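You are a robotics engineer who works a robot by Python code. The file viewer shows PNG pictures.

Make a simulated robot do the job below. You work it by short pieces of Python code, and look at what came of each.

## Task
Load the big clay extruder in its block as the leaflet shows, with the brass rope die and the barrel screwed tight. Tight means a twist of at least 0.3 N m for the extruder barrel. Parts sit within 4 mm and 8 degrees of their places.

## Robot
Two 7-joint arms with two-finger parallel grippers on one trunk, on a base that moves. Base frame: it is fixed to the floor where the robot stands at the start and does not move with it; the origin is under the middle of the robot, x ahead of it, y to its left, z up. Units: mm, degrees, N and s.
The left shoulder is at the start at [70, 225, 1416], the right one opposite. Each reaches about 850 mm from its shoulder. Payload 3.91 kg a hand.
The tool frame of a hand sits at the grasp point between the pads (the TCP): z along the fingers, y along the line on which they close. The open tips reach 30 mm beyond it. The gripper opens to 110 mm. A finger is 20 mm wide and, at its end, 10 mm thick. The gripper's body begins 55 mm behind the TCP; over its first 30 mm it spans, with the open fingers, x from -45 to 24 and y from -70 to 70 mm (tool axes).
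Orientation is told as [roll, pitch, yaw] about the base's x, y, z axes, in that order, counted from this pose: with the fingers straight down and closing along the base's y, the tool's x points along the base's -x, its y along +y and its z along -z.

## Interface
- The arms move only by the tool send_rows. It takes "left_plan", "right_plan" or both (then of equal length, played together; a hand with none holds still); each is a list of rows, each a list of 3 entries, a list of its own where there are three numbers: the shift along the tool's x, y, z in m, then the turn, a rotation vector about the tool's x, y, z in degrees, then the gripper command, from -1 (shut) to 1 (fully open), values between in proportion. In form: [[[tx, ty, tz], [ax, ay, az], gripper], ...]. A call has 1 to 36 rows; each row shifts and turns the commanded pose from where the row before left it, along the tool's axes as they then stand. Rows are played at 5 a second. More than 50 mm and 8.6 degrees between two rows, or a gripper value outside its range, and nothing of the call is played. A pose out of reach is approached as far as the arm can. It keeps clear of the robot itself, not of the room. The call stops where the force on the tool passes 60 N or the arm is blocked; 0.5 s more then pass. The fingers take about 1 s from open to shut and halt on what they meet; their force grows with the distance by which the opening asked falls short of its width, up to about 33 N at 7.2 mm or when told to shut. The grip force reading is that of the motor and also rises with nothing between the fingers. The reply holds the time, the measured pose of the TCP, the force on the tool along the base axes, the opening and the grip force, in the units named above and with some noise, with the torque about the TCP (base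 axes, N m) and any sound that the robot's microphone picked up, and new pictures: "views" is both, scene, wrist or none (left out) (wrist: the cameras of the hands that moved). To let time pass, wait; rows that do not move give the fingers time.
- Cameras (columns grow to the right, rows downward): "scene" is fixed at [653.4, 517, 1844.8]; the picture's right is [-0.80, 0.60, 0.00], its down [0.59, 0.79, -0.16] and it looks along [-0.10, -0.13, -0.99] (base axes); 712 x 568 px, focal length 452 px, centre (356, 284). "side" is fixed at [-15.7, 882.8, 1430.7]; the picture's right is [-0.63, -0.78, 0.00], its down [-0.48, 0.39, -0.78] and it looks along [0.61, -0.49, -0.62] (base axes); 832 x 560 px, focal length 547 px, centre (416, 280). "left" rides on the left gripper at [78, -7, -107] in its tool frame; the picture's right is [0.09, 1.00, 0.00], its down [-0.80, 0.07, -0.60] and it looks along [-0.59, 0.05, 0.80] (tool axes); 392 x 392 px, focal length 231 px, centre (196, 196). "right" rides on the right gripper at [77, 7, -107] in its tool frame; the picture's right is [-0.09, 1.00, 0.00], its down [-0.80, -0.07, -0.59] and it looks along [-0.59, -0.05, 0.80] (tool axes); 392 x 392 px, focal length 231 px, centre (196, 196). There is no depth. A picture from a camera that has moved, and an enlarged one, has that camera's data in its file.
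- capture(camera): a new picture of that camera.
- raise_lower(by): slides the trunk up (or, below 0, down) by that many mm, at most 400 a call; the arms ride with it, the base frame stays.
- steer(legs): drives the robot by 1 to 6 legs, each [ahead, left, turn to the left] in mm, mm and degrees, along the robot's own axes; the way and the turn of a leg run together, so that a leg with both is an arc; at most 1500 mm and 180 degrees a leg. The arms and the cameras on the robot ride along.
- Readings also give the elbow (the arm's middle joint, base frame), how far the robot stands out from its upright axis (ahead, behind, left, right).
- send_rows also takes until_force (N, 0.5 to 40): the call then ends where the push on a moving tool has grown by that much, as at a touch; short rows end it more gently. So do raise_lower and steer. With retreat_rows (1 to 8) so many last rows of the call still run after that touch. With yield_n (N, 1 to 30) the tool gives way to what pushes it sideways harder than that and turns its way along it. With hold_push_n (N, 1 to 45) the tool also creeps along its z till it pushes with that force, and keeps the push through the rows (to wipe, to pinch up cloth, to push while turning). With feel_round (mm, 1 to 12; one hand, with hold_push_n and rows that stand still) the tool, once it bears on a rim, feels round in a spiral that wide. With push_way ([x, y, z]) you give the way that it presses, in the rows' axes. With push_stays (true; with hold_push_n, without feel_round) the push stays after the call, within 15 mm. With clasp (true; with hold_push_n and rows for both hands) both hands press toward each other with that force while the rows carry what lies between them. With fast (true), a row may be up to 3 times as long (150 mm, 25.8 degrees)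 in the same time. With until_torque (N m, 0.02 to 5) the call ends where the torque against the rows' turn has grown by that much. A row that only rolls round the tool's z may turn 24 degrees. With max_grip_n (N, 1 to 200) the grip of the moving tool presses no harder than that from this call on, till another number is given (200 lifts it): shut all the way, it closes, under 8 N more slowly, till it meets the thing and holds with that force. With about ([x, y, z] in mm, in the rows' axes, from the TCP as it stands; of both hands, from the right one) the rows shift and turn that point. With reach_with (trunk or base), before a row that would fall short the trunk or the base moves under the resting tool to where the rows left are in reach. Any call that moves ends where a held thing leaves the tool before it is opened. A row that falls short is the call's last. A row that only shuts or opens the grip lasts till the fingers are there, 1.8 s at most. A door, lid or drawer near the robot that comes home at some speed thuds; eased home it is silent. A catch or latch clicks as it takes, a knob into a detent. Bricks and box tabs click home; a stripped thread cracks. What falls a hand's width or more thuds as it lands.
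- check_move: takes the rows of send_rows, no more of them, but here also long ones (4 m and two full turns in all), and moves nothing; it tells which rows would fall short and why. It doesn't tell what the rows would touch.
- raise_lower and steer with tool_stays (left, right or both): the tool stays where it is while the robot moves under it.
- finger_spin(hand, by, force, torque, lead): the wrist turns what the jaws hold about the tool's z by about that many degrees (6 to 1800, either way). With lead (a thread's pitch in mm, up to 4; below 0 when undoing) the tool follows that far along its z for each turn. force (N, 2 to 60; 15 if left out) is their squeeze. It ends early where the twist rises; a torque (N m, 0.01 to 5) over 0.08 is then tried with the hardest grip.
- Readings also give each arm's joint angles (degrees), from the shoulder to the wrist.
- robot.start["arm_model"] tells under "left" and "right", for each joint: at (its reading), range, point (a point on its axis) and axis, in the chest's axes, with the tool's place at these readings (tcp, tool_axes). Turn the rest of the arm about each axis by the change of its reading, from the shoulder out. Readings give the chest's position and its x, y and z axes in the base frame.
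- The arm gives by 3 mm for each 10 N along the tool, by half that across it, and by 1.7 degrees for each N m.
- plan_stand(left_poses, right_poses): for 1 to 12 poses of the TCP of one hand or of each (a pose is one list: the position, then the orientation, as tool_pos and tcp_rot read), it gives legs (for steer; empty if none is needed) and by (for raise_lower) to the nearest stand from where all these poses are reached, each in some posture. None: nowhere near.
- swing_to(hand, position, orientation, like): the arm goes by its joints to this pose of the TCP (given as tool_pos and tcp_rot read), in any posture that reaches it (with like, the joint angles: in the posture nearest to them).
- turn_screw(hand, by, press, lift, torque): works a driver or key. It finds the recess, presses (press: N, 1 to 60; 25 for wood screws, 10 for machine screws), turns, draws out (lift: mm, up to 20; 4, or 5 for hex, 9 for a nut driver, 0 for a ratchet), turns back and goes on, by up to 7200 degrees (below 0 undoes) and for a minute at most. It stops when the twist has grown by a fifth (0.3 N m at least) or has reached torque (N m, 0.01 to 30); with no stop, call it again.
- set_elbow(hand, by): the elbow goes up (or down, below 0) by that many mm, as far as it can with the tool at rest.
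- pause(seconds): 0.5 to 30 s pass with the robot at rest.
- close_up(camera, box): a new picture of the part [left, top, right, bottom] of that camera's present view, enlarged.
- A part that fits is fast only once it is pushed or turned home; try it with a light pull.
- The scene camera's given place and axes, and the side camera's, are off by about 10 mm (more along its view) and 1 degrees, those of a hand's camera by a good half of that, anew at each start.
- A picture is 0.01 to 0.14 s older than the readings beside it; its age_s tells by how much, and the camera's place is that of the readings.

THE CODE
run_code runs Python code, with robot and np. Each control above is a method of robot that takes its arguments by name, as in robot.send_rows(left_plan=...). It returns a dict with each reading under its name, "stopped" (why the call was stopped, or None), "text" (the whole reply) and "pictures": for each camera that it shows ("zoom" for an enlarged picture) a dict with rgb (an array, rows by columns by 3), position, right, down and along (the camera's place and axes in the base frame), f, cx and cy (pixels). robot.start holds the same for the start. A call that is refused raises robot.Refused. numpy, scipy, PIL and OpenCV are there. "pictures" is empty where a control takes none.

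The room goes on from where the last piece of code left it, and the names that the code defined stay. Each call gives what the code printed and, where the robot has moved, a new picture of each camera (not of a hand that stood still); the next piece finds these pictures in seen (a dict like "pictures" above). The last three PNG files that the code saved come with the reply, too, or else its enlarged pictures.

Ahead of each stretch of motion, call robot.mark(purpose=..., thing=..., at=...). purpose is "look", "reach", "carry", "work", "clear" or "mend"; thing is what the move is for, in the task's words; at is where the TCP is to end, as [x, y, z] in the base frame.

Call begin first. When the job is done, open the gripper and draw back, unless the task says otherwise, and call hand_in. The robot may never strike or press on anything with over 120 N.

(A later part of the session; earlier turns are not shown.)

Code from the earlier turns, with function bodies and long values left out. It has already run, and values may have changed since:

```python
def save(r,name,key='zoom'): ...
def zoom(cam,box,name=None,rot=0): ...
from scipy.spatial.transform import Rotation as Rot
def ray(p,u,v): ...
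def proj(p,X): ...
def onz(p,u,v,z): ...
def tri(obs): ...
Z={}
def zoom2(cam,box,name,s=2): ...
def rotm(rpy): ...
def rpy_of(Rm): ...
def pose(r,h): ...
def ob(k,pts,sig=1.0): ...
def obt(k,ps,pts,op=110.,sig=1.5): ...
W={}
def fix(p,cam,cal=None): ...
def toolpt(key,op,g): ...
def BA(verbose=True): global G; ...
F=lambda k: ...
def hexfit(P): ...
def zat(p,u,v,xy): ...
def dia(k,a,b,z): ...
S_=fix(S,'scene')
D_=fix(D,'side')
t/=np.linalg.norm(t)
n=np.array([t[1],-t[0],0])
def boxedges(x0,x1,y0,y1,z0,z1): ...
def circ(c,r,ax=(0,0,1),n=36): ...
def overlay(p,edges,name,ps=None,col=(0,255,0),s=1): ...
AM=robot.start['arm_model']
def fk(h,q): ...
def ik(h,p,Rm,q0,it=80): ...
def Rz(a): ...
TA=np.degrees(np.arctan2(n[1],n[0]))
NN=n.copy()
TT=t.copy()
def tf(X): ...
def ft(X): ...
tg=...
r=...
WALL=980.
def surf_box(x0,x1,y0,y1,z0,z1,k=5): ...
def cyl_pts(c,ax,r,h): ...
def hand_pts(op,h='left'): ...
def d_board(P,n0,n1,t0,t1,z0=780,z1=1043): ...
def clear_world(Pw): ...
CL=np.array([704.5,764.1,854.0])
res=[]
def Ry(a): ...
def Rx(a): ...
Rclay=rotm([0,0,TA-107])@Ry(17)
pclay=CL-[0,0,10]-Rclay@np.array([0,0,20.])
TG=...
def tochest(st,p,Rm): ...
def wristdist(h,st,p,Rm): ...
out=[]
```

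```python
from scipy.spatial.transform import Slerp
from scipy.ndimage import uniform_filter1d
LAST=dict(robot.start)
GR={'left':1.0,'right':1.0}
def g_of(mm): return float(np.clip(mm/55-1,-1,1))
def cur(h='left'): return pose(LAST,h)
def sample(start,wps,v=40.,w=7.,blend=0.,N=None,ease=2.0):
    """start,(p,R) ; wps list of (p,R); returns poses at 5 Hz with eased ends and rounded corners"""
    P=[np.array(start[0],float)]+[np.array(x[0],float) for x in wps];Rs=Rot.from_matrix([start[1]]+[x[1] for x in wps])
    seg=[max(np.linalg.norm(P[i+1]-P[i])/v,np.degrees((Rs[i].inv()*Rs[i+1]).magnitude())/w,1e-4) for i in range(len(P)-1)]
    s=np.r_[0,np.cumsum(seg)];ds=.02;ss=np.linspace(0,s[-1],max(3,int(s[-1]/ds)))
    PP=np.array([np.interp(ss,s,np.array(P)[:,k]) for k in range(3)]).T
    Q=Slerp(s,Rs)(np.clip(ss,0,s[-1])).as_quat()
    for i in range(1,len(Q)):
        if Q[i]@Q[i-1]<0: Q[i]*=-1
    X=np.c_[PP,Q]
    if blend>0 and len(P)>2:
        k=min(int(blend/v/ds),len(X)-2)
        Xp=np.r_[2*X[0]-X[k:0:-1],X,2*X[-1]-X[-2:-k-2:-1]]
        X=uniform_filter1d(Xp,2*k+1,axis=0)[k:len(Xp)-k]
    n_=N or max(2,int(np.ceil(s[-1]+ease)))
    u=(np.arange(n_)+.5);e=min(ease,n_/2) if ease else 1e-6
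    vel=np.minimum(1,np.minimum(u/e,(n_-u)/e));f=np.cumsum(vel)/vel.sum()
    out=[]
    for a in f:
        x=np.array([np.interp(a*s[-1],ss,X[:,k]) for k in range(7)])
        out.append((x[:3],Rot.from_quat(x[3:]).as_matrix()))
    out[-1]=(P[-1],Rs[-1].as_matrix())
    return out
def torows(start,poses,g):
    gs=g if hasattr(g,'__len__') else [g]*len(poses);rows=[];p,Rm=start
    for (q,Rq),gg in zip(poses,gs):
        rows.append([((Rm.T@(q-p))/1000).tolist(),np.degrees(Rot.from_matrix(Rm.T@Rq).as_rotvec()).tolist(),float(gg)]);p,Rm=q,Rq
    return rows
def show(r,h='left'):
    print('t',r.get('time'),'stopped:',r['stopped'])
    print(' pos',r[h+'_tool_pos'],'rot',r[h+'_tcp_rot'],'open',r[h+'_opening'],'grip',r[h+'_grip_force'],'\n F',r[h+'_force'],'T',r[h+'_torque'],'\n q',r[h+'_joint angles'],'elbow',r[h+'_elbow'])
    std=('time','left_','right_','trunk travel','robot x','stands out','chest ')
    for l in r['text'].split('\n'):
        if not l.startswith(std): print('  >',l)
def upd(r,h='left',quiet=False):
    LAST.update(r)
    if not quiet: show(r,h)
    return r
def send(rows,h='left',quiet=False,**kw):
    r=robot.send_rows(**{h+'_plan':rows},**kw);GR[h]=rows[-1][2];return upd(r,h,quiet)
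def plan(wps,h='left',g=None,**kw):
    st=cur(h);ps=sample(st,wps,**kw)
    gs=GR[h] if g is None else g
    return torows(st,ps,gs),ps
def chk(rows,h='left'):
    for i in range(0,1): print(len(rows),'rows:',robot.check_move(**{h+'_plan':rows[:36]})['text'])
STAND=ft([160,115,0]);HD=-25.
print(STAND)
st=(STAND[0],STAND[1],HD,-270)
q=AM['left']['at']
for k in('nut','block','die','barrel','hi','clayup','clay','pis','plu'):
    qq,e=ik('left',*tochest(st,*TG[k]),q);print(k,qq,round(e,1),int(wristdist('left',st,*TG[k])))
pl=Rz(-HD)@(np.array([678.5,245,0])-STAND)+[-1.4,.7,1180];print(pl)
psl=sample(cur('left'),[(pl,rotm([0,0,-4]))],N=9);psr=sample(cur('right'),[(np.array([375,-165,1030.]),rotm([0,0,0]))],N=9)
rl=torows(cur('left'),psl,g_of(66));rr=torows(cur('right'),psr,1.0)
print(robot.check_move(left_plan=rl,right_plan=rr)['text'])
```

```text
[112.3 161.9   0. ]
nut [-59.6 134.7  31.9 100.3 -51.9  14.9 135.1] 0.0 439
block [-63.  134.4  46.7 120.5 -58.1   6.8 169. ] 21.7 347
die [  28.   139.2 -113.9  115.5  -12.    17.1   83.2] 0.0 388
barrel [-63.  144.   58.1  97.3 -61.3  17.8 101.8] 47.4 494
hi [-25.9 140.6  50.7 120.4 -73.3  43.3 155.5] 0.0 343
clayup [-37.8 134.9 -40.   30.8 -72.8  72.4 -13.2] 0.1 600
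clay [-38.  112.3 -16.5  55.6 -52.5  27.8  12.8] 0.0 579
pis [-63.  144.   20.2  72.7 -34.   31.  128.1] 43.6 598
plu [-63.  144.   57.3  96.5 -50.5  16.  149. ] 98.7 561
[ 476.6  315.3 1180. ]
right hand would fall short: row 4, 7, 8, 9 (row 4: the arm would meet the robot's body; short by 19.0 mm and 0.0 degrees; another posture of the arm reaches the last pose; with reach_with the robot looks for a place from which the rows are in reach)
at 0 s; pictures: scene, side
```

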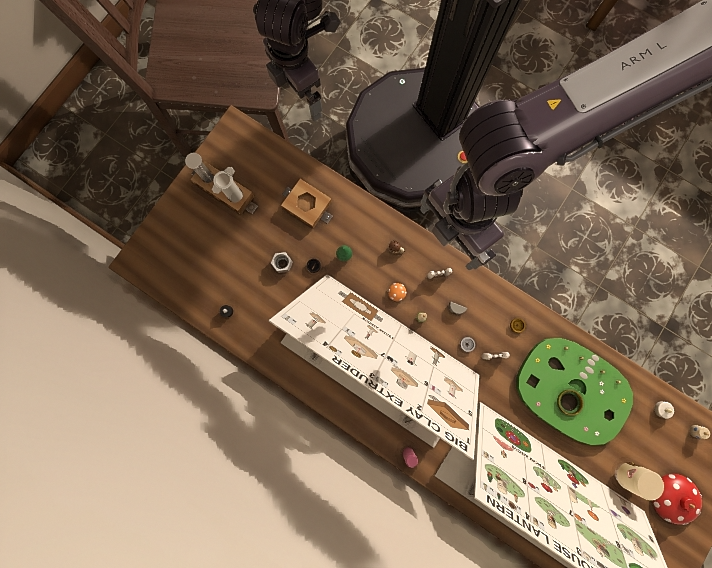

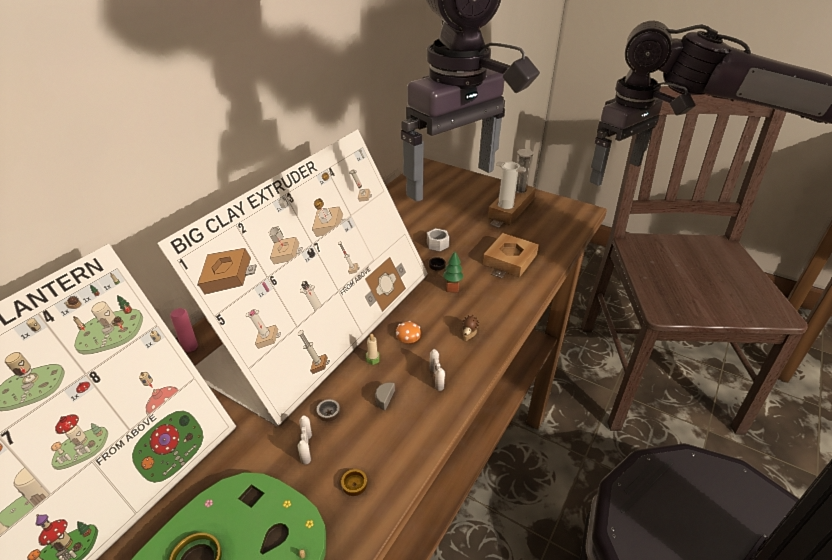

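```python
def rodr(a,th):
    K=np.array([[0,-a[2],a[1]],[a[2],0,-a[0]],[-a[1],a[0],0]]);return np.eye(3)+np.sin(th)*K+(1-np.cos(th))*K@K
AMn={h:dict(ax=[np.array(a)/np.linalg.norm(a) for a in AM[h]['axis']],pt=np.array(AM[h]['point']),at=np.array(AM[h]['at']),tcp=np.array(AM[h]['tcp']),R=Rot.from_matrix(np.array(AM[h]['tool_axes']).T).as_matrix()) for h in AM}
def fk(h,q):
    m=AMn[h];Rm=np.eye(3);p=np.zeros(3);pts=np.zeros((7,3));axs=np.zeros((7,3))
    for i in range(7):
        a=Rm@m['ax'][i];c=Rm@m['pt'][i]+p;pts[i]=c;axs[i]=a
        Ri=rodr(a,np.radians(q[i]-m['at'][i]));Rm=Ri@Rm;p=Ri@(p-c)+c
    return Rm@m['tcp']+p,Rm@m['R'],pts,axs
def swivel(h,q):
    P,Rr,pts,axs=fk(h,q);s,e,w=pts[1],pts[3],pts[4];d=(w-s)/np.linalg.norm(w-s)
    up=np.array([0,0,1.])-d*d[2];up/=np.linalg.norm(up);out=np.cross(up,d)*(1 if h=='left' else -1)
    return np.degrees(np.arctan2((e-s)@up,(e-s)@out))
rng=np.random.default_rng(0)
def sols(h,st,p,Rm,N=30):
    lo,hi=np.array(AM[h]['range']).T;o=[]
    for i in range(N):
        q,e=ik(h,*tochest(st,p,Rm),rng.uniform(lo,hi),it=40)
        if e<1: o.append((swivel(h,q),q))
    return sorted(o,key=lambda x:x[0])
import time
t0_=time.time()
for k in('nut','block','die','barrel','hi','clayup','clay','pis','plu'):
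    o=sols('left',st,*TG[k],N=40);print(k)
    last=None
    for s_,q_ in o:
        if last is None or s_-last>12: print('   ',int(s_),q_.round().astype(int));last=s_
print(time.time()-t0_)
```

```text
nut
    30 [ 114   50 -138   99  -60   11  131]
    43 [-57 137  28 101 -48  16 137]
block
die
    64 [  41  144 -114  115  -26   15   77]
    94 [  12  134 -112  116    4   17   91]
    111 [  -8  129 -108  115   22   16   99]
    143 [-51 124 -91 113  53   8 114]
    158 [107  55  98 111  66   2 119]
    176 [ 84  53 106 109  81  -7 124]
barrel
    17 [ 105   24 -108   78  -81   16   93]
    33 [ 114   21 -124   82  -68   26   99]
hi
    28 [ 147   43 -121  119  -81   40  154]
    41 [-21 144  44 121 -67  46 157]
clayup
    87 [-32 138 -43  39 -63  70  -3]
    106 [152  33 112  57   8  72  56]
    118 [-33 141 -80  45  54  70  94]
clay
    -170 [ 81  42  89  43  76   0 123]
    -83 [ 17  47  59  58 -44 -99 -88]
    -71 [  14   45   46   63   23  -99 -142]
    3 [ 71  84 -75  40 -81 -14 -18]
    18 [-63  97  45  43 -76  -1 -11]
    33 [-44 102  12  47 -70  11  -4]
    53 [-38 110 -12  54 -56  25   9]
    85 [137  56 144  63 -24  38  37]
    112 [-56 133 -51  64  10  40  64]
    125 [-63 136 -57  62  27  38  78]
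    143 [106  42 113  58  47  31  95]
pis
    -101 [ 68   8  16  21  81 -78 -99]
    -86 [  44   13    9   57   15 -103  -34]
    13 [  85   26 -102   22  -81   12   82]
    151 [  90    7  120   31   74   25 -137]
    166 [  86    9  105   22   81   12 -127]
plu
    25 [ 102    5 -113   51  -81   24  130]
    45 [ 111    2 -132   59  -65   39  143]
16.329275369644165
at 0 s; pictures: none, as the robot has not moved
```

```python
def mkst(n0,t0,hrel,dz):
    xy=ft([n0,t0,0]);return (xy[0],xy[1],TA+hrel,dz)
def tonow(st,p,Rm):
    P,Rr=tochest(st,p,Rm);c=np.array(LAST['chest position']);hd=LAST['robot x, y, heading'][2]
    return c+Rz(hd)@P,Rz(hd)@Rr
def chkseq(h,st,seq):
    ps=[tonow(st,*x) for x in seq];rows=torows(cur(h),ps,1.0)
    try: return robot.check_move(**{h+'_plan':rows})['text']
    except Exception as e: return 'REF '+str(e)
def T(x,y,z,yaw,pitch=0): return (np.array([x,y,z],float),rotm([0,0,yaw])@Ry(pitch))
for st in[mkst(165,240,-20,-250),mkst(165,200,-25,-250),mkst(165,150,-30,-250)]:
    print('STAND',np.array(st))
    sq=[T(327.6,690.3,950,-20),T(327.6,690.3,812,-20),T(327.6,690.3,930,-20),T(547.5,163.4,930,-60),T(547.5,163.4,845,-60),T(547.5,163.4,1000,-60),T(480,500,1150,-80),(pclay+[0,0,280],Rclay),(pclay,Rclay),(pclay+[0,0,280],Rclay),T(547.5,163.4,1100,-80,17),T(547.5,163.4,960,-80,17)]
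    print(' L',chkseq('left',st,sq))
    sq=[T(678.5,245,950,31),T(678.5,245,818,31),T(678.5,245,880,31),T(547.5,163.4,880,49),T(547.5,163.4,830,49),T(547.5,163.4,1000,49),T(673,49,1000,15),T(673,49,915,15),T(673,49,1000,15),T(547.5,163.4,1000,60),T(547.5,163.4,930,60),T(547.5,163.4,1080,60),T(699,-26,1000,20),T(699,-26,915,20)]
    print(' R',chkseq('right',st,sq))
```

```text
STAND [  75.3  281.4   -0.5 -250. ]
 L left hand would fall short: row 4, 5, 6, 7, 8, 9, 10, 11, 12 (row 4: joint 1, 2 at its end (1 is at the shoulder); short by 233.0 mm and 16.0 degrees; no clear posture reaches the last pose from here; it does with the base 0.0 mm ahead and -200.0 to the left; it does with the tool turned by [-9.0, -12.0, -3.0] degrees about the base axes; with reach_with the robot looks for a place from which the rows are in reach)
 R right hand would fall short: row 1, 2, 3, 4, 5, 6, 7, 8, 9, 10, 11, 12, 13, 14 (row 1: the arm would meet the robot's body; short by 248.0 mm and 30.0 degrees; another posture of the arm reaches the last pose; with reach_with the robot looks for a place from which the rows are in reach)
STAND [  88.6  243.7   -5.5 -250. ]
 L left hand would fall short: row 4, 5, 6, 7, 8, 9, 10, 11, 12 (row 4: joint 4, 5 at its end (1 is at the shoulder); short by 474.0 mm and 33.0 degrees; no clear posture reaches the last pose from here; it does with the base 100.0 mm ahead and 0.0 to the left and the trunk moved by -150.0; it does with the tool turned by [-26.0, 14.0, 6.0] degrees about the base axes; with reach_with the robot looks for a place from which the rows are in reach)
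 R right hand would fall short: row 1, 2, 3, 4, 5, 6, 7, 8, 9, 10, 11, 12, 13, 14 (row 1: the arm would meet the robot's body; short by 241.0 mm and 36.0 degrees; another posture of the arm reaches the last pose; with reach_with the robot looks for a place from which the rows are in reach)
STAND [ 105.4  196.5  -10.5 -250. ]
 L left hand would fall short: row 4, 5, 6, 7, 8, 10, 11, 12 (row 4: joint 4, 5 at its end (1 is at the shoulder); short by 442.0 mm and 31.0 degrees; the last pose is in reach with the trunk moved by -50.0 mm; with reach_with the robot looks for a place from which the rows are in reach)
 R right hand would fall short: row 1, 2, 3, 4, 5, 6, 7, 8, 9, 10, 11, 12, 13, 14 (row 1: the arm would meet the robot's body; short by 257.0 mm and 42.0 degrees; another posture of the arm reaches the last pose; with reach_with the robot looks for a place from which the rows are in reach)
at 0 s; pictures: scene, side
```

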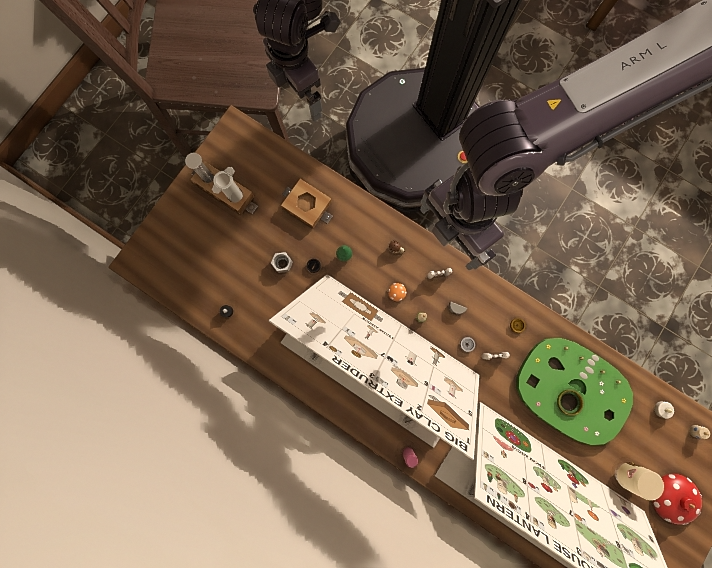

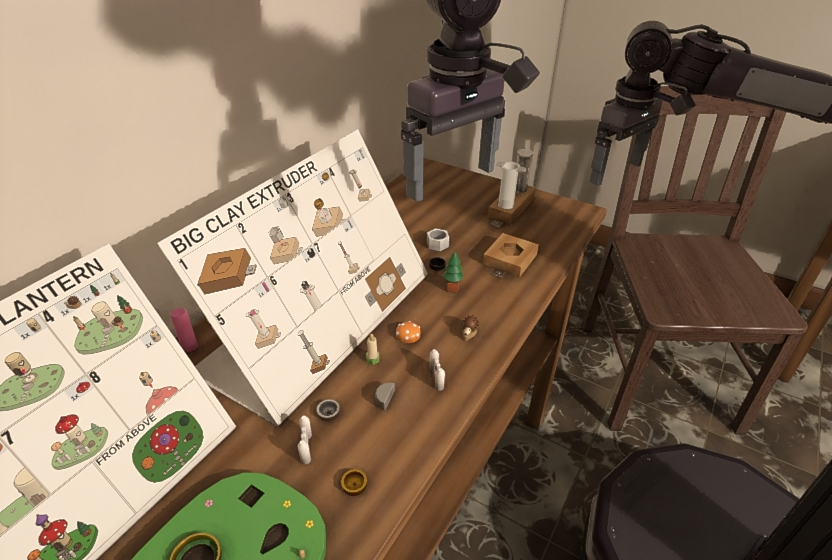

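```python
def bfk(h,Q):
    m=AMn[h];N=len(Q);Rm=np.tile(np.eye(3),(N,1,1));p=np.zeros((N,3));pts=np.zeros((N,7,3));axs=np.zeros((N,7,3))
    for i in range(7):
        a=Rm@m['ax'][i];c=Rm@m['pt'][i]+p;pts[:,i]=c;axs[:,i]=a
        Ri=Rot.from_rotvec(a*np.radians(Q[:,i]-m['at'][i])[:,None]).as_matrix()
        Rm=Ri@Rm;p=np.einsum('nij,nj->ni',Ri,p-c)+c
    return Rm@m['tcp']+p,Rm@m['R'],pts,axs
def bsw(h,pts):
    s,e,w=pts[:,1],pts[:,3],pts[:,4];d=(w-s)/np.linalg.norm(w-s,axis=1)[:,None]
    up=np.array([0,0,1.])-d*d[:,2:3];up/=np.linalg.norm(up,axis=1)[:,None];out=np.cross(up,d)*(1 if h=='left' else -1)
    return np.arctan2(((e-s)*up).sum(1),((e-s)*out).sum(1))
def bik(h,P,Rs,sw,Q0,it=25):
    Q=np.array(Q0,float)
    for k in range(it):
        p,Rr,pts,axs=bfk(h,Q);s0=bsw(h,pts)
        e=np.c_[P-p,200*Rot.from_matrix(Rs@Rr.transpose(0,2,1)).as_rotvec(),100*np.angle(np.exp(1j*(np.radians(sw)-s0)))]
        J=np.zeros((len(Q),7,7));J[:,:3]=np.cross(axs,p[:,None]-pts).transpose(0,2,1);J[:,3:6]=200*axs.transpose(0,2,1)
        for i in range(4):
            pp=pts.copy();pp[:,i+1:]+=1e-4*np.cross(axs[:,i:i+1],pts[:,i+1:]-pts[:,i:i+1]);J[:,6,i]=100*np.angle(np.exp(1j*(bsw(h,pp)-s0)))/1e-4
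        dq=np.degrees((J.transpose(0,2,1)@np.linalg.solve(J@J.transpose(0,2,1)+30*np.eye(7),e[...,None]))[...,0])
        dq*=np.minimum(1,20/np.maximum(1e-9,np.abs(dq).max(1)))[:,None];Q+=dq;Q[:,3]=np.maximum(Q[:,3],8)
    Q[:,6]=(Q[:,6]+180)%360-180
    return Q,np.linalg.norm(e,axis=1),pts
QN={'left':np.array([100,40,-120,85,-60,20,100.]),'right':np.array([100,40,-120,85,-60,20,-100.])}
p_,R_m,pts_,_=fk('right',QN['right']);print(p_,R_m[:,2],pts_[3]);p_,R_m,pts_,_=fk('left',QN['left']);print(p_,R_m[:,2],pts_[3])
SW=np.arange(-10,71,10.)
def margins(h,sts,tgs):
    PP=[];RR=[];SS=[]
    for st in sts:
        for x in tgs:
            P,Rr=tochest(st,*x)
            for s_ in SW: PP.append(P);RR.append(Rr);SS.append(s_)
    Q,e,pts=bik(h,np.array(PP),np.array(RR),np.array(SS),np.tile(QN[h],(len(PP),1)))
    lo,hi=np.array(AM[h]['range']).T;lo=lo.copy();lo[3]=15
    m=np.minimum(Q-lo,hi-Q)[:,:6].min(1);m=np.minimum(m,85-Q[:,1]);m[e>1]=-99
    return m.reshape(len(sts),len(tgs),-1),Q.reshape(len(sts),len(tgs),-1,7)
TL=dict(nut=T(678.5,245,818,-29),block=T(547.5,163.4,835,-70),die=T(327.6,690.3,812,-40),dieup=T(327.6,690.3,920,-40),barrel=T(672.8,49.2,915,-75),clay=(pclay,Rclay),clayup=(pclay+[0,0,280],Rclay),hi=T(547.5,163.4,1070,-70),pis=T(849,260,820,-30,-20),plu=T(699,-26.5,915,-70))
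par=[(165,t0,hr,dz) for hr in(-20,-30,-40,-50) for t0 in(100,150,200,250,300) for dz in(-150,-200,-250,-300)]
t0_=time.time();m,Q=margins('left',[mkst(*x) for x in par],list(TL.values()));print(time.time()-t0_)
mm=m.max(2);print(list(TL))
for i in np.argsort(-mm.min(1))[:8]: print(par[i],mm[i].round().astype(int),SW[m[i].argmax(1)].astype(int))
print('die, block, clay only')
for i in np.argsort(-mm[:,[1,2,3,5,6,7]].min(1))[:8]: print(par[i],mm[i].round().astype(int),SW[m[i].argmax(1)].astype(int))
```

```text
[ 525.2 -210.7 -331.1] [-0.   0.2 -1. ] [ 304.2 -407.9   32.4]
[ 525.2  205.6 -330. ] [-0.  -0.2 -1. ] [304.3 401.1  34.2]
3.207160472869873
['nut', 'block', 'die', 'dieup', 'barrel', 'clay', 'clayup', 'hi', 'pis', 'plu']
(165, 100, -30, -150) [ 23  24 -46 -53  19   3  -4  21  22  -3] [20 20 20 10 30 60 40 40 30 60]
(165, 100, -30, -200) [ 21  20 -48 -55  20  13 -34  21  30  -1] [30 20 20  0 40 40 70 40 20 60]
(165, 100, -40, -150) [ 24  25 -61 -68  22  16  -7  17  39  17] [20 20 20 10 30 40 20 30 20 40]
(165, 150, -40, -150) [ 24  24 -61 -68  19  17  -8  17  28  -4] [20 20 20 10 30 40 20 40 20 60]
(165, 150, -40, -250) [ 18  20 -67 -70  19   9 -36  16  33   2] [ 30  30  10 -10  40  20  60  40  20  60]
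(165, 100, -40, -200) [ 21  21 -66 -70  18  11 -11  14  37  19] [20 20 10  0 30 30 30 40 20 40]
(165, 150, -40, -200) [ 20  20 -66 -70  18  13 -13  20  37   0] [20 20 10  0 40 30 20 40 20 60]
(165, 100, -50, -150) [ 22  25 -73 -80  21   2 -15   8  29  20] [ 20  20  20  10  30  50 -10  20 -10  30]
die, block, clay only
(165, 250, -20, -150) [-99   5  14 -22 -99 -10 -18   8 -99 -99] [-10 -10  10  10 -10  70  70  40 -10 -10]
(165, 200, -20, -150) [  8  15  13 -29 -99  -9 -20  18 -99 -99] [ 40  10   0  10 -10  70  70  40 -10 -10]
(165, 300, -30, -150) [-19   9   9 -33 -99  18  -6  12 -99 -99] [ 70   0   0  10 -10  40  40  40 -10 -10]
(165, 300, -30, -200) [ -5  10  -1 -35 -99  14 -11  11 -99 -99] [ 60  20 -10  10 -10  40  50  50 -10 -10]
(165, 250, -30, -150) [ 14  19   7 -42 -99  19  -4  20 -99 -99] [ 30  20 -10  10 -10  40  40  50 -10 -10]
(165, 250, -30, -200) [ 20  19 -36 -45 -99  13  -9  21 -99 -99] [ 30  30  20   0 -10  40  50  50 -10 -10]
(165, 200, -30, -150) [ 23  22 -41 -48 -16  18  -3  22 -99 -99] [ 30  20  20  10  70  40  40  40 -10 -10]
(165, 200, -30, -200) [ 23  24 -42 -51 -10  14 -11  22  -4 -99] [ 30  30  20   0  70  30  40  50  60 -10]
at 0 s; pictures: none, as the robot has not moved
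```

```python
SW=np.arange(-40,61,10.)
TL=dict(die=T(327.6,690.3,812,-20),dieup=T(327.6,690.3,880,-20),mid=T(420,480,920,-40),block=T(547.5,163.4,845,-60),hi=T(547.5,163.4,1030,-70),clay=(pclay,Rclay))
TR=dict(nut=T(678.5,245,818,31),block=T(547.5,163.4,835,49),barrel=T(672.8,49.2,915,15),bup=T(672.8,49.2,970,15),scr=T(547.5,163.4,920,15),plu=T(699,-26.5,915,20),hi=T(547.5,163.4,1060,30))
par=[(168,t0,hr,dz) for hr in(-15,-20,-25,-30) for t0 in(100,130,160,190,220) for dz in(-100,-150,-200,-250)]
sts=[mkst(*x) for x in par]
ml,QL=margins('left',sts,list(TL.values()));mr,QR=margins('right',sts,list(TR.values()))
a=ml.max(2);b=mr.max(2);print(list(TL),list(TR))
for i in range(len(par)):
    if par[i][1] in(130,190) or par[i][1]==160: print(par[i],a[i].round().astype(int),SW[ml[i].argmax(1)].astype(int),'|',b[i].round().astype(int),SW[mr[i].argmax(1)].astype(int))
```

```text
['die', 'dieup', 'mid', 'block', 'hi', 'clay'] ['nut', 'block', 'barrel', 'bup', 'scr', 'plu', 'hi']
(168, 130, -15, -100) [ 20   4  18  20  21 -99] [ 10 -10  20  10  40 -40] | [-3 26 22 22 21 22 21] [50 20 30 30 30 30 40]
(168, 130, -15, -150) [ 13 -10  10  21  23 -99] [  0 -20  20  20  40 -40] | [ 8 24 22 19 24 21 24] [30 20 30 30 30 30 40]
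(168, 130, -15, -200) [  0 -17   6  20  22 -99] [-10 -20  10  30  50 -40] | [13 22 19 15 22 18 21] [20 30 30 30 30 30 40]
(168, 130, -15, -250) [-14 -29   2  22  23 -99] [-20   0  10  30  50 -40] | [15 24 15 14 22 14 22] [30 30 30 40 40 30 50]
(168, 160, -15, -100) [ 20  11  21  15  18 -99] [  0   0  20  10  30 -40] | [ 5 27 22 21 21 22 19] [40 20 30 30 20 30 30]
(168, 160, -15, -150) [ 13  -3  15  16  18 -99] [  0 -10  20  20  40 -40] | [13 24 21 18 23 21 22] [20 20 30 30 30 30 40]
(168, 160, -15, -200) [ -1 -17  10  17  19 -99] [-10 -20  20  20  40 -40] | [17 21 19 14 22 18 21] [30 30 30 30 30 30 40]
(168, 160, -15, -250) [-15 -27   7  17  18 -99] [-20   0  20  30  50 -40] | [18 23 15 13 19 13 19] [30 30 30 40 40 30 50]
(168, 190, -15, -100) [ 20  11  22  11  13 -99] [  0   0  20 -10  30 -40] | [ 9 27 22 21 21 23 19] [40 20 30 30 20 30 30]
(168, 190, -15, -150) [ 13  -3  16  11  13 -99] [  0 -10  20  10  30 -40] | [18 24 21 18 21 20 19] [20 20 30 30 30 30 40]
(168, 190, -15, -200) [ -1 -17  12  12  14 -99] [-10 -20  20  20  40 -40] | [21 20 18 14 22 17 21] [30 30 30 30 30 30 40]
(168, 190, -15, -250) [-15 -22   9  12  13 -99] [-20 -20  20  20  50 -40] | [18 22 14 11 18 13 16] [30 30 30 40 30 30 40]
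(168, 130, -20, -100) [ 17  -3   9  26  23 -99] [  0 -20  20  20  40 -40] | [-99  26  23  21  22  23  24] [-40  20  30  30  30  30  40]
(168, 130, -20, -150) [  6 -19   3  22  26 -99] [-10 -30  10  20  40 -40] | [-4 23 22 18 25 21 24] [50 20 30 30 30 30 40]
(168, 130, -20, -200) [ -8 -25   4  25  23  -2] [-20 -30  10  30  50  60] | [ 1 23 18 17 21 17 23] [40 30 30 40 30 30 50]
(168, 130, -20, -250) [-23 -38  -7  23  26   6] [-30   0   0  30  50  50] | [ 5 24 17 18 25 13 25] [30 30 40 40 40 40 50]
(168, 160, -20, -100) [ 18   4  16  20  22 -99] [  0 -10  20  20  40 -40] | [-99  27  23  21  22  23  22] [-40  20  30  30  30  30  40]
(168, 160, -20, -150) [  6 -11  10  21  24 -99] [-10 -20  10  20  40 -40] | [ 1 23 21 17 24 20 24] [50 20 30 30 30 30 40]
(168, 160, -20, -200) [ -9 -26   6  22  23  -1] [-20 -30  10  30  50  50] | [ 6 22 18 15 21 16 20] [30 30 30 40 30 30 50]
(168, 160, -20, -250) [-24 -31   2  22  24   7] [-30 -30  10  30  50  40] | [ 9 24 15 17 22 12 23] [30 30 40 40 40 40 50]
(168, 190, -20, -100) [ 20   4  19  16  18 -99] [  0 -10  20  10  30 -40] | [-14  27  23  21  21  22  19] [60 20 30 30 30 30 40]
(168, 190, -20, -150) [ 12 -11  13  17  19 -99] [  0 -20  20  20  40 -40] | [ 4 23 21 17 23 19 22] [40 20 30 30 30 30 40]
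(168, 190, -20, -200) [ -9 -27   8  17  18   7] [-20 -30  20  20  40  50] | [10 22 17 14 21 15 20] [30 30 30 40 30 30 40]
(168, 190, -20, -250) [-16 -32   5  19  19  11] [-20 -30  20  30  50  40] | [13 24 14 15 20 12 19] [30 30 40 40 40 40 50]
(168, 130, -25, -100) [ 14  -3   6  27  21 -99] [-10 -20   0  20  40 -40] | [-99  22  23  20  23  22  25] [-40  20  30  30  30  30  40]
(168, 130, -25, -150) [  0 -19   1  23  24   2] [-20 -30   0  20  40  60] | [-99  23  20  18  24  19  23] [-40  20  30  40  30  30  40]
(168, 130, -25, -200) [-16 -34 -11  23  23  11] [-30 -40   0  30  40  40] | [-9 24 17 19 23 15 26] [60 30 40 40 40 40 50]
(168, 130, -25, -250) [-32 -47 -10  23  23  12] [-40   0   0  30  50  40] | [-6 23 19 16 26 16 24] [60 30 40 40 40 40 50]
(168, 160, -25, -100) [ 14  -4   7  26  22 -99] [-10 -20  20  20  40 -40] | [-99  26  23  20  23  22  24] [-40  20  30  30  30  30  40]
(168, 160, -25, -150) [ -1 -20   1  22  26   7] [-20 -30  10  20  40  50] | [-99  23  20  17  24  18  23] [-40  20  30  40  30  30  40]
(168, 160, -25, -200) [-17 -36  -4  24  22  16] [-30 -40   0  30  40  40] | [-5 24 17 18 22 15 23] [60 30 40 40 40 40 50]
(168, 160, -25, -250) [-24 -41  -7  22  25  11] [-30 -40   0  30  50  40] | [-2 23 18 15 25 16 24] [50 30 40 40 40 40 50]
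(168, 190, -25, -100) [14 -4 15 21 23 -7] [-10 -20  20  20  40 -40] | [-99  27  23  19  22  20  22] [-40  20  30  30  30  30  40]
(168, 190, -25, -150) [  6 -20   9  21  24  10] [-10 -30  10  20  40  50] | [-13  23  19  16  24  17  23] [60 20 30 40 30 30 40]
(168, 190, -25, -200) [ -9 -27   5  23  23  16] [-20 -30  10  30  50  40] | [-2 23 16 17 21 15 20] [50 30 40 40 30 40 50]
(168, 190, -25, -250) [-25 -41   2  21  25  11] [-30 -40  10  30  50  40] | [ 2 23 17 14 23 15 23] [50 30 40 40 40 40 50]
(168, 130, -30, -100) [  9 -10   6  27  21  -3] [-20 -30   0  20  30 -40] | [-99  18  21  18  19  20  19] [-40  10  30  30  20  30  40]
(168, 130, -30, -150) [ -7 -27  -9  23  21  11] [-30 -40 -10  20  40  50] | [-99  18  19  19  19  17  21] [-40  20  30  40  30  30  40]
(168, 130, -30, -200) [-24 -53 -19  22  24  16] [-40  10  10  30  40  30] | [-99  18  19  19  20  17  20] [-40  20  40  40  30  40  50]
(168, 130, -30, -250) [-32 -55 -20  24  19  12] [-40   0   0  30  40  30] | [-99  19  19  15  20  17  21] [-40  30  40  50  40  40  50]
(168, 160, -30, -100) [ 13 -11   6  26  21   6] [-10 -30   0  20  30  60] | [-99  20  22  18  21  19  23] [-40  10  30  30  30  30  40]
(168, 160, -30, -150) [ -8 -28  -9  22  23  16] [-30 -40 -10  20  40  40] | [-99  22  18  19  23  16  22] [-40  20  30  40  30  30  40]
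(168, 160, -30, -200) [-17 -35 -13  23  23  15] [-30 -40   0  30  40  30] | [-99  21  18  18  22  17  24] [-40  30  40  40  40  40  50]
(168, 160, -30, -250) [-33 -54 -12  23  21  11] [-40   0   0  30  50  30] | [-14  22  18  14  24  15  22] [60 30 40 50 40 40 50]
(168, 190, -30, -100) [13 -4  6 26 21  7] [-10 -20   0  20  40 -40] | [-99  24  21  17  23  15  25] [-40  20  30  30  30  40  40]
(168, 190, -30, -150) [ -1 -20   1  22  25  20] [-20 -30   0  20  40  40] | [-99  22  18  18  23  16  22] [-40  20  30  40  30  40  40]
(168, 190, -30, -200) [-17 -36  -4  24  21  14] [-30 -40   0  30  40  30] | [-99  24  18  17  22  17  24] [-40  30  40  40  40  40  50]
(168, 190, -30, -250) [-34 -42  -7  22  23  10] [-40 -40   0  30  50  30] | [-9 22 17 12 25 13 22] [60 30 40 50 40 40 50]
at 0 s; pictures: none, as the robot has not moved
```

```python
stA=mkst(168,175,-13,-140);print(np.array(stA))
def iksw(h,st,x,sw,q0=None):
    P,Rr=tochest(st,*x);Q,e,pts=bik(h,P[None],Rr[None],np.array([sw]),(QN[h] if q0 is None else np.array(q0))[None],it=40);return Q[0],e[0]
for k,x in dict(nut=T(678.5,245,818,31),nut2=T(678.5,245,818,-29),nutup=T(678.5,245,900,31),block=T(547.5,163.4,835,49),block2=T(547.5,163.4,835,-11),barrel=T(672.8,49.2,915,-75),barrel2=T(672.8,49.2,915,105),scr=T(547.5,163.4,920,0)).items():
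    print(k,*iksw('right',stA,x,30))
def toworld(st,P):
    c=np.array([st[0],st[1],1417+st[3]])+Rz(st[2])@np.array([5.8,2.1,0]);return (Rz(st[2])@np.array(P).T).T+c
def stnow():
    c=np.array(LAST['chest position']);hd=LAST['robot x, y, heading'][2];b=c-Rz(hd)@np.array([5.8,2.1,0]);return (b[0],b[1],hd,b[2]-1417)
x=T(678.5,245,905,31.1);qg,e=iksw('right',stA,x,30)
pn,Rn=tonow(stA,*x);print(pn,rpy_of(Rn),qg)
q0=np.array(LAST['right_joint angles'])
for a in np.linspace(0,1,9):
    p_,R_m,pts_,_=fk('right',q0+(qg-q0)*a);print(toworld(stnow(),p_),rpy_of(R_m),toworld(stnow(),pts_[3]))
print('leg',tf(onz(D_,530,428,0)),tf(onz(D_,545,428,0)))
```

```text
[  99.8  221.1    6.5 -140. ]
nut [  79.9   -4.6 -125.5   40.9  -58.6   18.1  119.3] 6.075101133399068e-13
nut2 [  79.9   -4.6 -125.5   40.9  -58.6   18.1  179.3] 7.796214522009161e-13
nutup [  91.4    1.  -122.4   55.3  -63.5   19.1  123.9] 7.162501935965561e-13
block [  92.2   20.8 -129.    94.9  -52.    -0.9  120.6] 3.6749551624872693e-13
block2 [  92.2   20.8 -129.    94.9  -52.    -0.9 -179.4] 4.554212103828487e-13
barrel [  99.5   32.4 -126.5   79.3  -60.6   13.5 -140.6] 5.578304062696151e-13
barrel2 [  99.5   32.4 -126.5   79.3  -60.6   13.5   39.4] 1.6427254440617192e-13
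scr [ 104.1   24.2 -126.4  104.4  -57.7    5.5  174.1] 3.0892279836911347e-13
[ 576.4  -39.4 1045. ] [ 0.   0.  24.8] [  92.     1.3 -122.2   55.9  -63.8   19.2  124. ]
[ 440.2   27.7 1005.9] [ 0.2 -0.3  0. ] [ 148.4 -175.4 1130.8]
[ 494.6  100.8 1042.6] [  1.8 -20.5   7.7] [ 195.  -177.9 1147.4]
[ 515.5  173.3 1072.5] [  4.1 -35.7  17.3] [ 237.8 -180.9 1171.1]
[ 510.2  227.4 1079.5] [  5.5 -43.9  28.8] [ 276.  -184.5 1201.2]
[ 497.   246.8 1060.5] [  5.9 -44.2  40.1] [ 308.7 -188.9 1237. ]
[ 494.   222.8 1027.3] [  6.5 -37.2  47.1] [ 335.1 -194.  1277.6]
[ 510.4  157.7 1001.6] [  6.9 -25.1  47.3] [ 354.7 -199.9 1322. ]
[ 542.1   64.  1004.2] [  5.1 -11.4  40. ] [ 366.8 -206.5 1369.2]
[ 576.4  -39.4 1045. ] [-0.  -0.  24.6] [ 371.  -213.9 1418.1]
leg [ 508.6 -269.    -0. ] [ 468.3 -294.2    0. ]
at 0 s; pictures: none, as the robot has not moved
```

```python
q=np.array(LAST['right_joint angles']);print(swivel('right',q))
for sw in range(-100,41,10):
    q,e=iksw('right',stnow(),cur('right'),sw,q);print(sw,q,round(e,1),toworld(stnow(),fk('right',q)[2][3]))
for st in(stA,mkst(168,175,-13,-60)):
  for sq in([T(678.5,245,905,31)],[T(678.5,245,905,-29)],[T(678.5,245,905,-29),T(678.5,245,818,-29),T(678.5,245,880,-29),T(547.5,163.4,880,-11),T(547.5,163.4,830,-11)]):
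    ps=sample(cur('right'),[tonow(st,*x) for x in sq],v=30)
    print(len(ps),robot.check_move(right_plan=torows(cur('right'),ps,1.0))['text'])
```

```text
-88.85940413785106
-100 [  11.2  -13.8  -21.4   85.8  -36.5 -104.3   59.8] 0.0 [ 145.7 -145.7 1136.9]
-90 [  12.    -8.   -33.2   88.3   -0.1 -102.9   34.3] 0.0 [ 149.  -171.8 1131.6]
-80 [  17.    -4.9  -44.5   85.8   36.4 -104.3    8.7] 0.0 [ 172.  -184.5 1136.8]
-70 [  24.1   -4.2  -53.9   79.8   65.6 -108.6  -12.1] 0.0 [ 203.5 -186.  1150.2]
-60 [  30.7   -3.7  -62.    74.1   83.9 -115.4  -24.4] 0.0 [ 231.5 -187.3 1165.9]
-50 [  36.4   -2.7  -69.7   69.9   94.7 -123.2  -29.9] 0.0 [ 254.2 -191.1 1181.4]
-40 [  41.7   -1.8  -77.5   66.9  101.9 -131.3  -32. ] 0.0 [ 273.4 -194.9 1197.2]
-30 [  46.7   -1.3  -85.4   64.4  107.4 -139.5  -32.3] 0.0 [ 290.1 -197.2 1213.5]
-20 [  51.5   -1.3  -93.4   62.1  112.  -147.7  -31.5] 0.0 [ 304.6 -197.2 1230.4]
-10 [  56.    -1.9 -101.4   60.   116.2 -155.9  -30.1] 0.0 [ 316.9 -194.6 1247.4]
0 [  60.3   -3.  -109.5   57.9  120.2 -163.9  -28. ] 0.0 [ 327.  -189.2 1264.2]
10 [  64.2   -4.8 -117.5   55.8  124.3 -171.9  -25.4] 0.0 [ 334.8 -181.3 1280.4]
20 [  67.7   -7.1 -125.5   53.5  128.5 -179.8  -22.3] 0.0 [ 340.1 -170.9 1295.3]
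30 [  70.8   -9.9 -133.6   51.   133.  -187.7  -18.5] 0.0 [ 342.8 -158.4 1308.4]
40 [  73.1  -13.1 -141.8   48.1  137.9 -195.5  -13.9] 0.0 [ 343.  -144.  1319.2]
8 right hand would fall short: row 2, 3, 4, 5, 6, 7, 8 (row 2: the arm would meet the robot's body; short by 18.0 mm and 3.0 degrees; another posture of the arm reaches the last pose; with reach_with the robot looks for a place from which the rows are in reach)
8 every row is in reach
19 right hand would fall short: row 8 (row 8: the arm would meet the robot's body; short by 6.0 mm and 0.0 degrees; another posture of the arm reaches the last pose; with reach_with the robot looks for a place from which the rows are in reach)
8 right hand would fall short: row 3, 4, 5, 6, 7, 8 (row 3: the arm would meet the robot's body; short by 25.0 mm and 4.0 degrees; another posture of the arm reaches the last pose; with reach_with the robot looks for a place from which the rows are in reach)
8 right hand would fall short: row 3, 4, 5, 6, 7, 8 (row 3: the arm would meet the robot's body; short by 15.0 mm and 3.0 degrees; another posture of the arm reaches the last pose; with reach_with the robot looks for a place from which the rows are in reach)
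19 right hand would fall short: row 3, 4, 5, 6, 7, 8, 9, 13, 14, 15, 16 (row 3: the arm would meet the robot's body; short by 29.0 mm and 7.0 degrees; another posture of the arm reaches the last pose; with reach_with the robot looks for a place from which the rows are in reach)
at 0 s; pictures: scene, side
```

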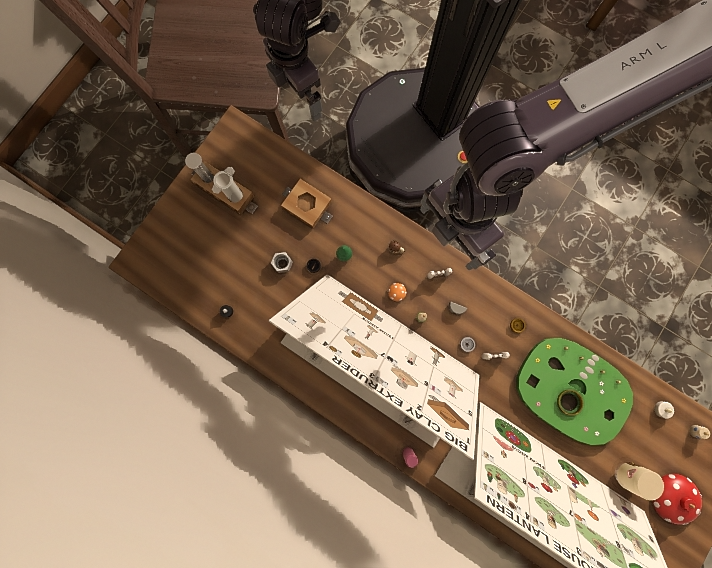

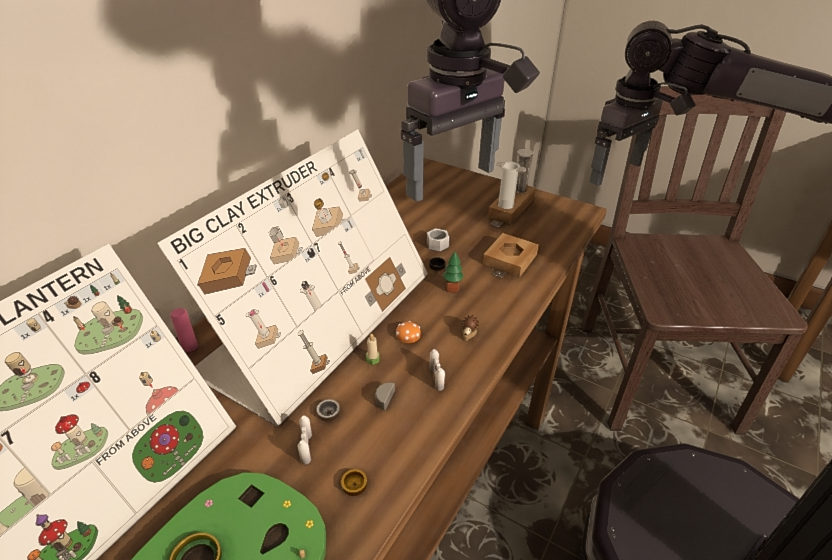

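```python
robot.mark(purpose='reach',thing='hex nut (die cap)',at=[678.5,245,823])
try:
    r=robot.swing_to(hand='right',position=pn.tolist(),orientation=rpy_of(Rn).tolist(),like=qg.tolist());upd(r,'right')
except robot.Refused as e: print('refused',e)
```

```text
t 4.1 stopped: None
 pos [575.6, -39.1, 1046.0] rot [0.0, 0.1, 24.5] open 110.2 grip 0.0 
 F [0.7, 0.0, -0.2] T [-0.02, 0.04, -0.03] 
 q [91.5, 3.2, -117.6, 57.6, -67.0, 15.6, 122.6] elbow [370.4, -224.3, 1411.6]
at 4 s; pictures: scene, right, side
```

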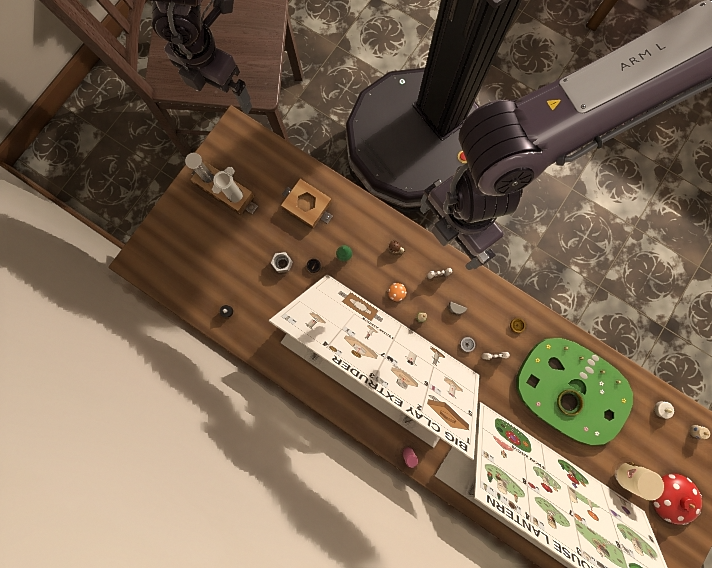

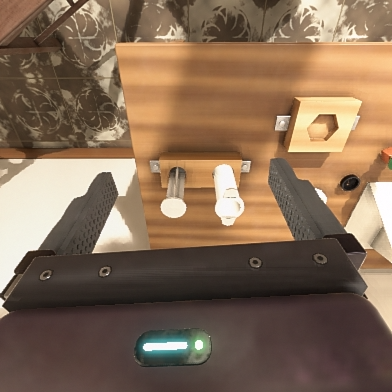

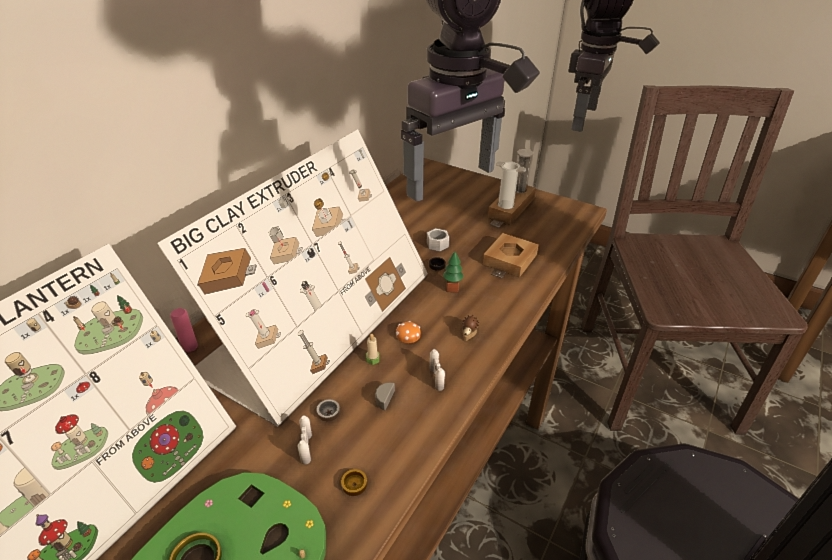

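```python
Z['r2_rack']=zoom2('right',[145,135,255,245],'a.png')
Z['r2_block']=zoom2('right',[268,85,378,195],'b.png')
Z['r2_wall']=zoom2('right',[0,110,160,270],'c.png')
```

```text
at 4 s; pictures: a.png, b.png, c.png
```

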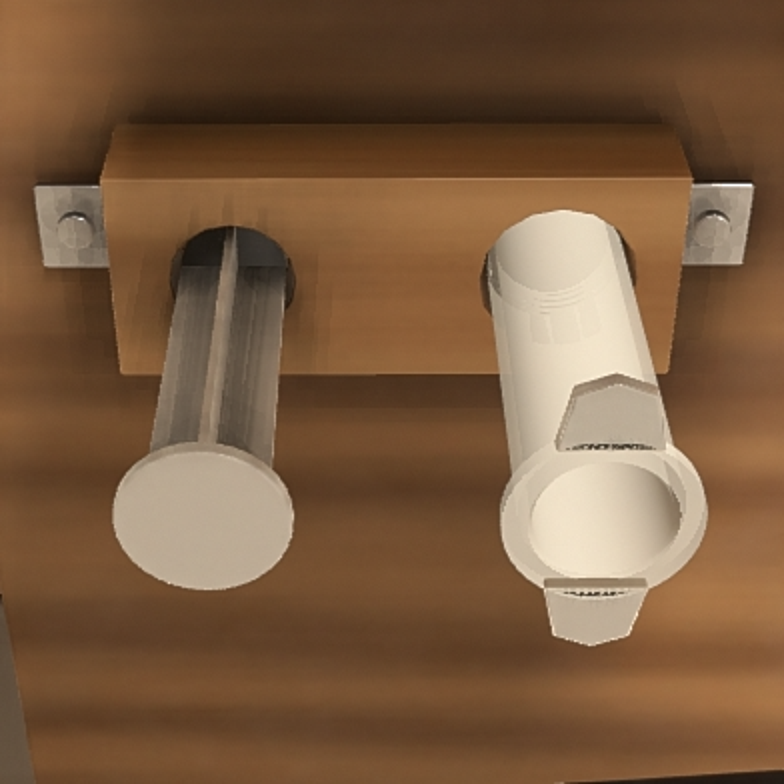

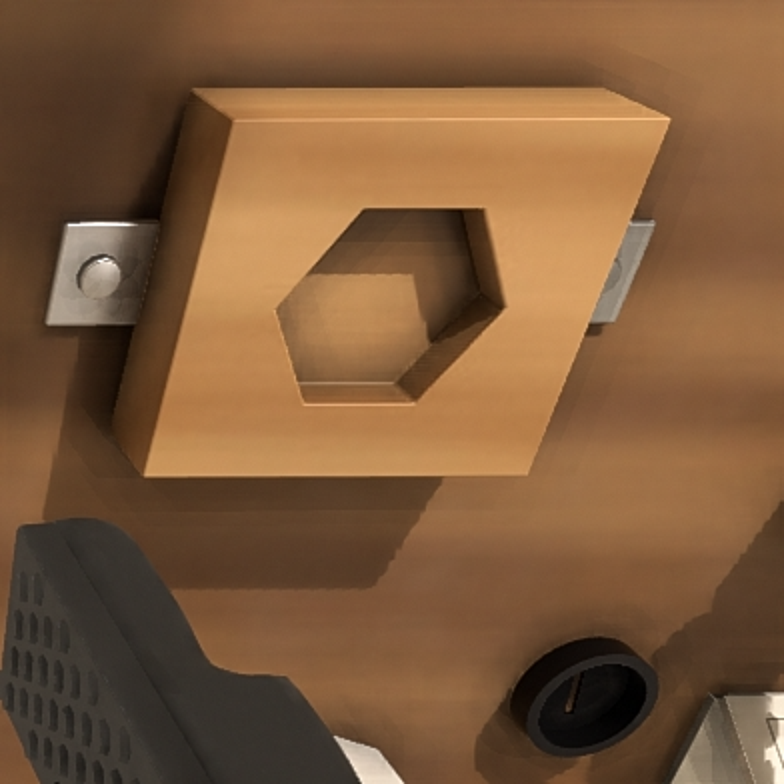

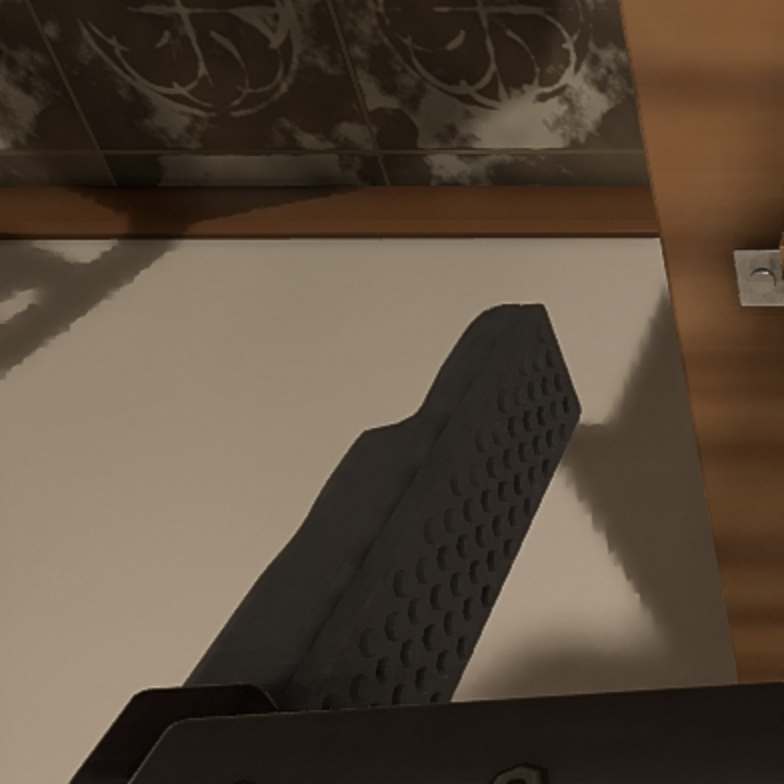

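```python
for k in('A','B'): print(k,proj(F('r2_block'),W[k]))
ob('r2_block',dict(A=(232,120),B=(669,119),C=(528,475),D=(145,476),H0=(365,209),H1=(486,208),H2=(505,307),H3=(416,404),H4=(304,404),H5=(275,312),bm=(100,278),blk=(590,704)),2)
ob('r2_rack',dict(RA=(103,178),RB=(692,176),RC=(667,373),rb=(712,232),bar=(605,522),plu=(203,522)),2)
sd=BA()
for k in('bar','plu','clay','brt','N2b'): print(k,W[k])
print('nut',hexfit([W['N%d'%i] for i in range(6)]));print('hole',hexfit([W['H%d'%i] for i in range(6)]))
print('wing tips',onz(F('r2_rack'),618,382,W['bar'][2]),onz(F('r2_rack'),590,646,W['bar'][2]))
print('skirt foot',tf(onz(F('r2_wall'),600,186,0)),tf(onz(F('r2_wall'),10,186,0)),tf(onz(F('s_wall'),394,391,0)))
for z in(80,100,120): print(z,tf(onz(F('r2_wall'),600,237.5,z)),tf(onz(F('r2_wall'),600,231,z)),tf(onz(F('s_wall'),384,407,z)))
```

```text
A [241.  124.3]
B [681.9 124.3]
rms 0.7645286743191406
scene [2.44, 1.14, 9.9, -1.1, -0.77, -0.07] [0.91, 0.86, 0.98, 0.06, 0.06, 0.05]
side [6.2, 9.38, -6.61, 0.48, 0.57, -0.21] [0.57, 1.08, 1.13, 0.07, 0.04, 0.07]
left [0.5, -1.93, -0.66, 0.69, -0.74, 0.51] [0.11, 0.5, 0.64, 0.09, 0.04, 0.05]
right [3.72, -7.27, -7.19, -0.21, -0.28, 0.41] [0.15, 0.52, 0.64, 0.1, 0.06, 0.06]
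G [ 22.8  46.   25.2 -62.1   9.6  29.9   5.4  17.2 -47.4]
  bad left ('p', -1, -1) [ 5.6 -5.1]
  bad right H1 [-2.1 -1.9]
  bad right RC [-0.6 -3.1]
  bad right B [7.4 0.8]
bar [673.5  47.7 902.3]
plu [699.6 -27.8 902.2]
clay [706.3 763.8 854.8]
brt [329.8 690.4 786. ]
N2b [659.7 255.5 778.5]
nut (array([680.2, 244.2, 804. ]), np.float64(23.86686349736541), np.float64(-29.068937263080063))
hole (array([549.1, 162.7, 803.5]), np.float64(25.20326602884134), np.float64(-10.870701405581336))
wing tips [640.9  35.9 902.3] [704.6  58.3 902.3]
skirt foot [ 970.9 -627.5    0. ] [  966.3 -1277.1     0. ] [ 971.8 -796.1    0. ]
80 [ 992.7 -611.2   80. ] [ 985.1 -609.7   80. ] [ 987.2 -747.5   80. ]
100 [ 982.4 -604.1  100. ] [ 975.  -602.6  100. ] [ 984.9 -735.9  100. ]
120 [ 972.1 -596.9  120. ] [ 964.8 -595.4  120. ] [ 982.7 -724.3  120. ]
at 4 s; pictures: none, as the robot has not moved
```

```python
np.set_printoptions(precision=2,suppress=True,linewidth=160)
for i in range(6):
    r=robot.capture(camera='right');p=r['pictures']['right'];print(p['position'],np.array(p['along'])*100,np.array(p['right'])*100,r.get('right_tool_pos'),r.get('time'))
print(r['text'])
for k in('r2_rack','r2_block','r2_wall','r_block','r_f1'): print(k,Z[k]['position'],np.array(Z[k]['along'])*100)
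```

```text
[ 502.6  -65.9 1152.5] [ 55.81  19.81 -80.58] [-33.56  94.2   -0.08] None None
[ 502.6  -65.9 1152.5] [ 55.81  19.81 -80.58] [-33.56  94.2   -0.08] None None
[ 502.6  -65.9 1152.5] [ 55.81  19.81 -80.58] [-33.56  94.2   -0.08] None None
[ 502.6  -65.9 1152.5] [ 55.81  19.81 -80.58] [-33.56  94.2   -0.08] None None
[ 502.6  -65.9 1152.5] [ 55.81  19.81 -80.58] [-33.56  94.2   -0.08] None None
[ 502.6  -65.9 1152.5] [ 55.81  19.81 -80.58] [-33.56  94.2   -0.08] None None
taken
r2_rack [ 502.6  -65.9 1152.5] [ 55.81  19.81 -80.58]
r2_block [ 502.6  -65.9 1152.5] [ 55.81  19.81 -80.58]
r2_wall [ 502.6  -65.9 1152.5] [ 55.81  19.81 -80.58]
r_block [ 366.    35.4 1110.9] [ 59.2   -5.12 -80.43]
r_f1 [ 366.    35.4 1110.9] [ 59.2   -5.12 -80.43]
at 4 s; pictures: none, as the robot has not moved
```

```python
robot.mark(purpose='reach',thing='hex nut (die cap)',at=[678.5,245,823])
r=robot.steer(legs=[[112,214,6.3]]);upd(r,'right');print(r['robot x, y, heading'],tf([*r['robot x, y, heading'][:2],0]),r['left_tool_pos'],r['chest position'])
```

```text
t 6.6 stopped: None
 pos [677.4, 241.9, 1044.3] rot [0.0, 0.1, 30.9] open 110.2 grip 0.2 
 F [0.0, -0.2, 0.5] T [0.02, 0.0, 0.01] 
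 q [91.5, 3.5, -117.5, 57.9, -66.8, 15.3, 122.6] elbow [497.8, 35.9, 1410.9]
[102.5, 215.4, 6.6] [168.61 168.74   0.  ] [472.8, 717.6, 1131.0] [105.9, 223.0, 1413.2]
at 7 s; pictures: scene, right, left, side
```

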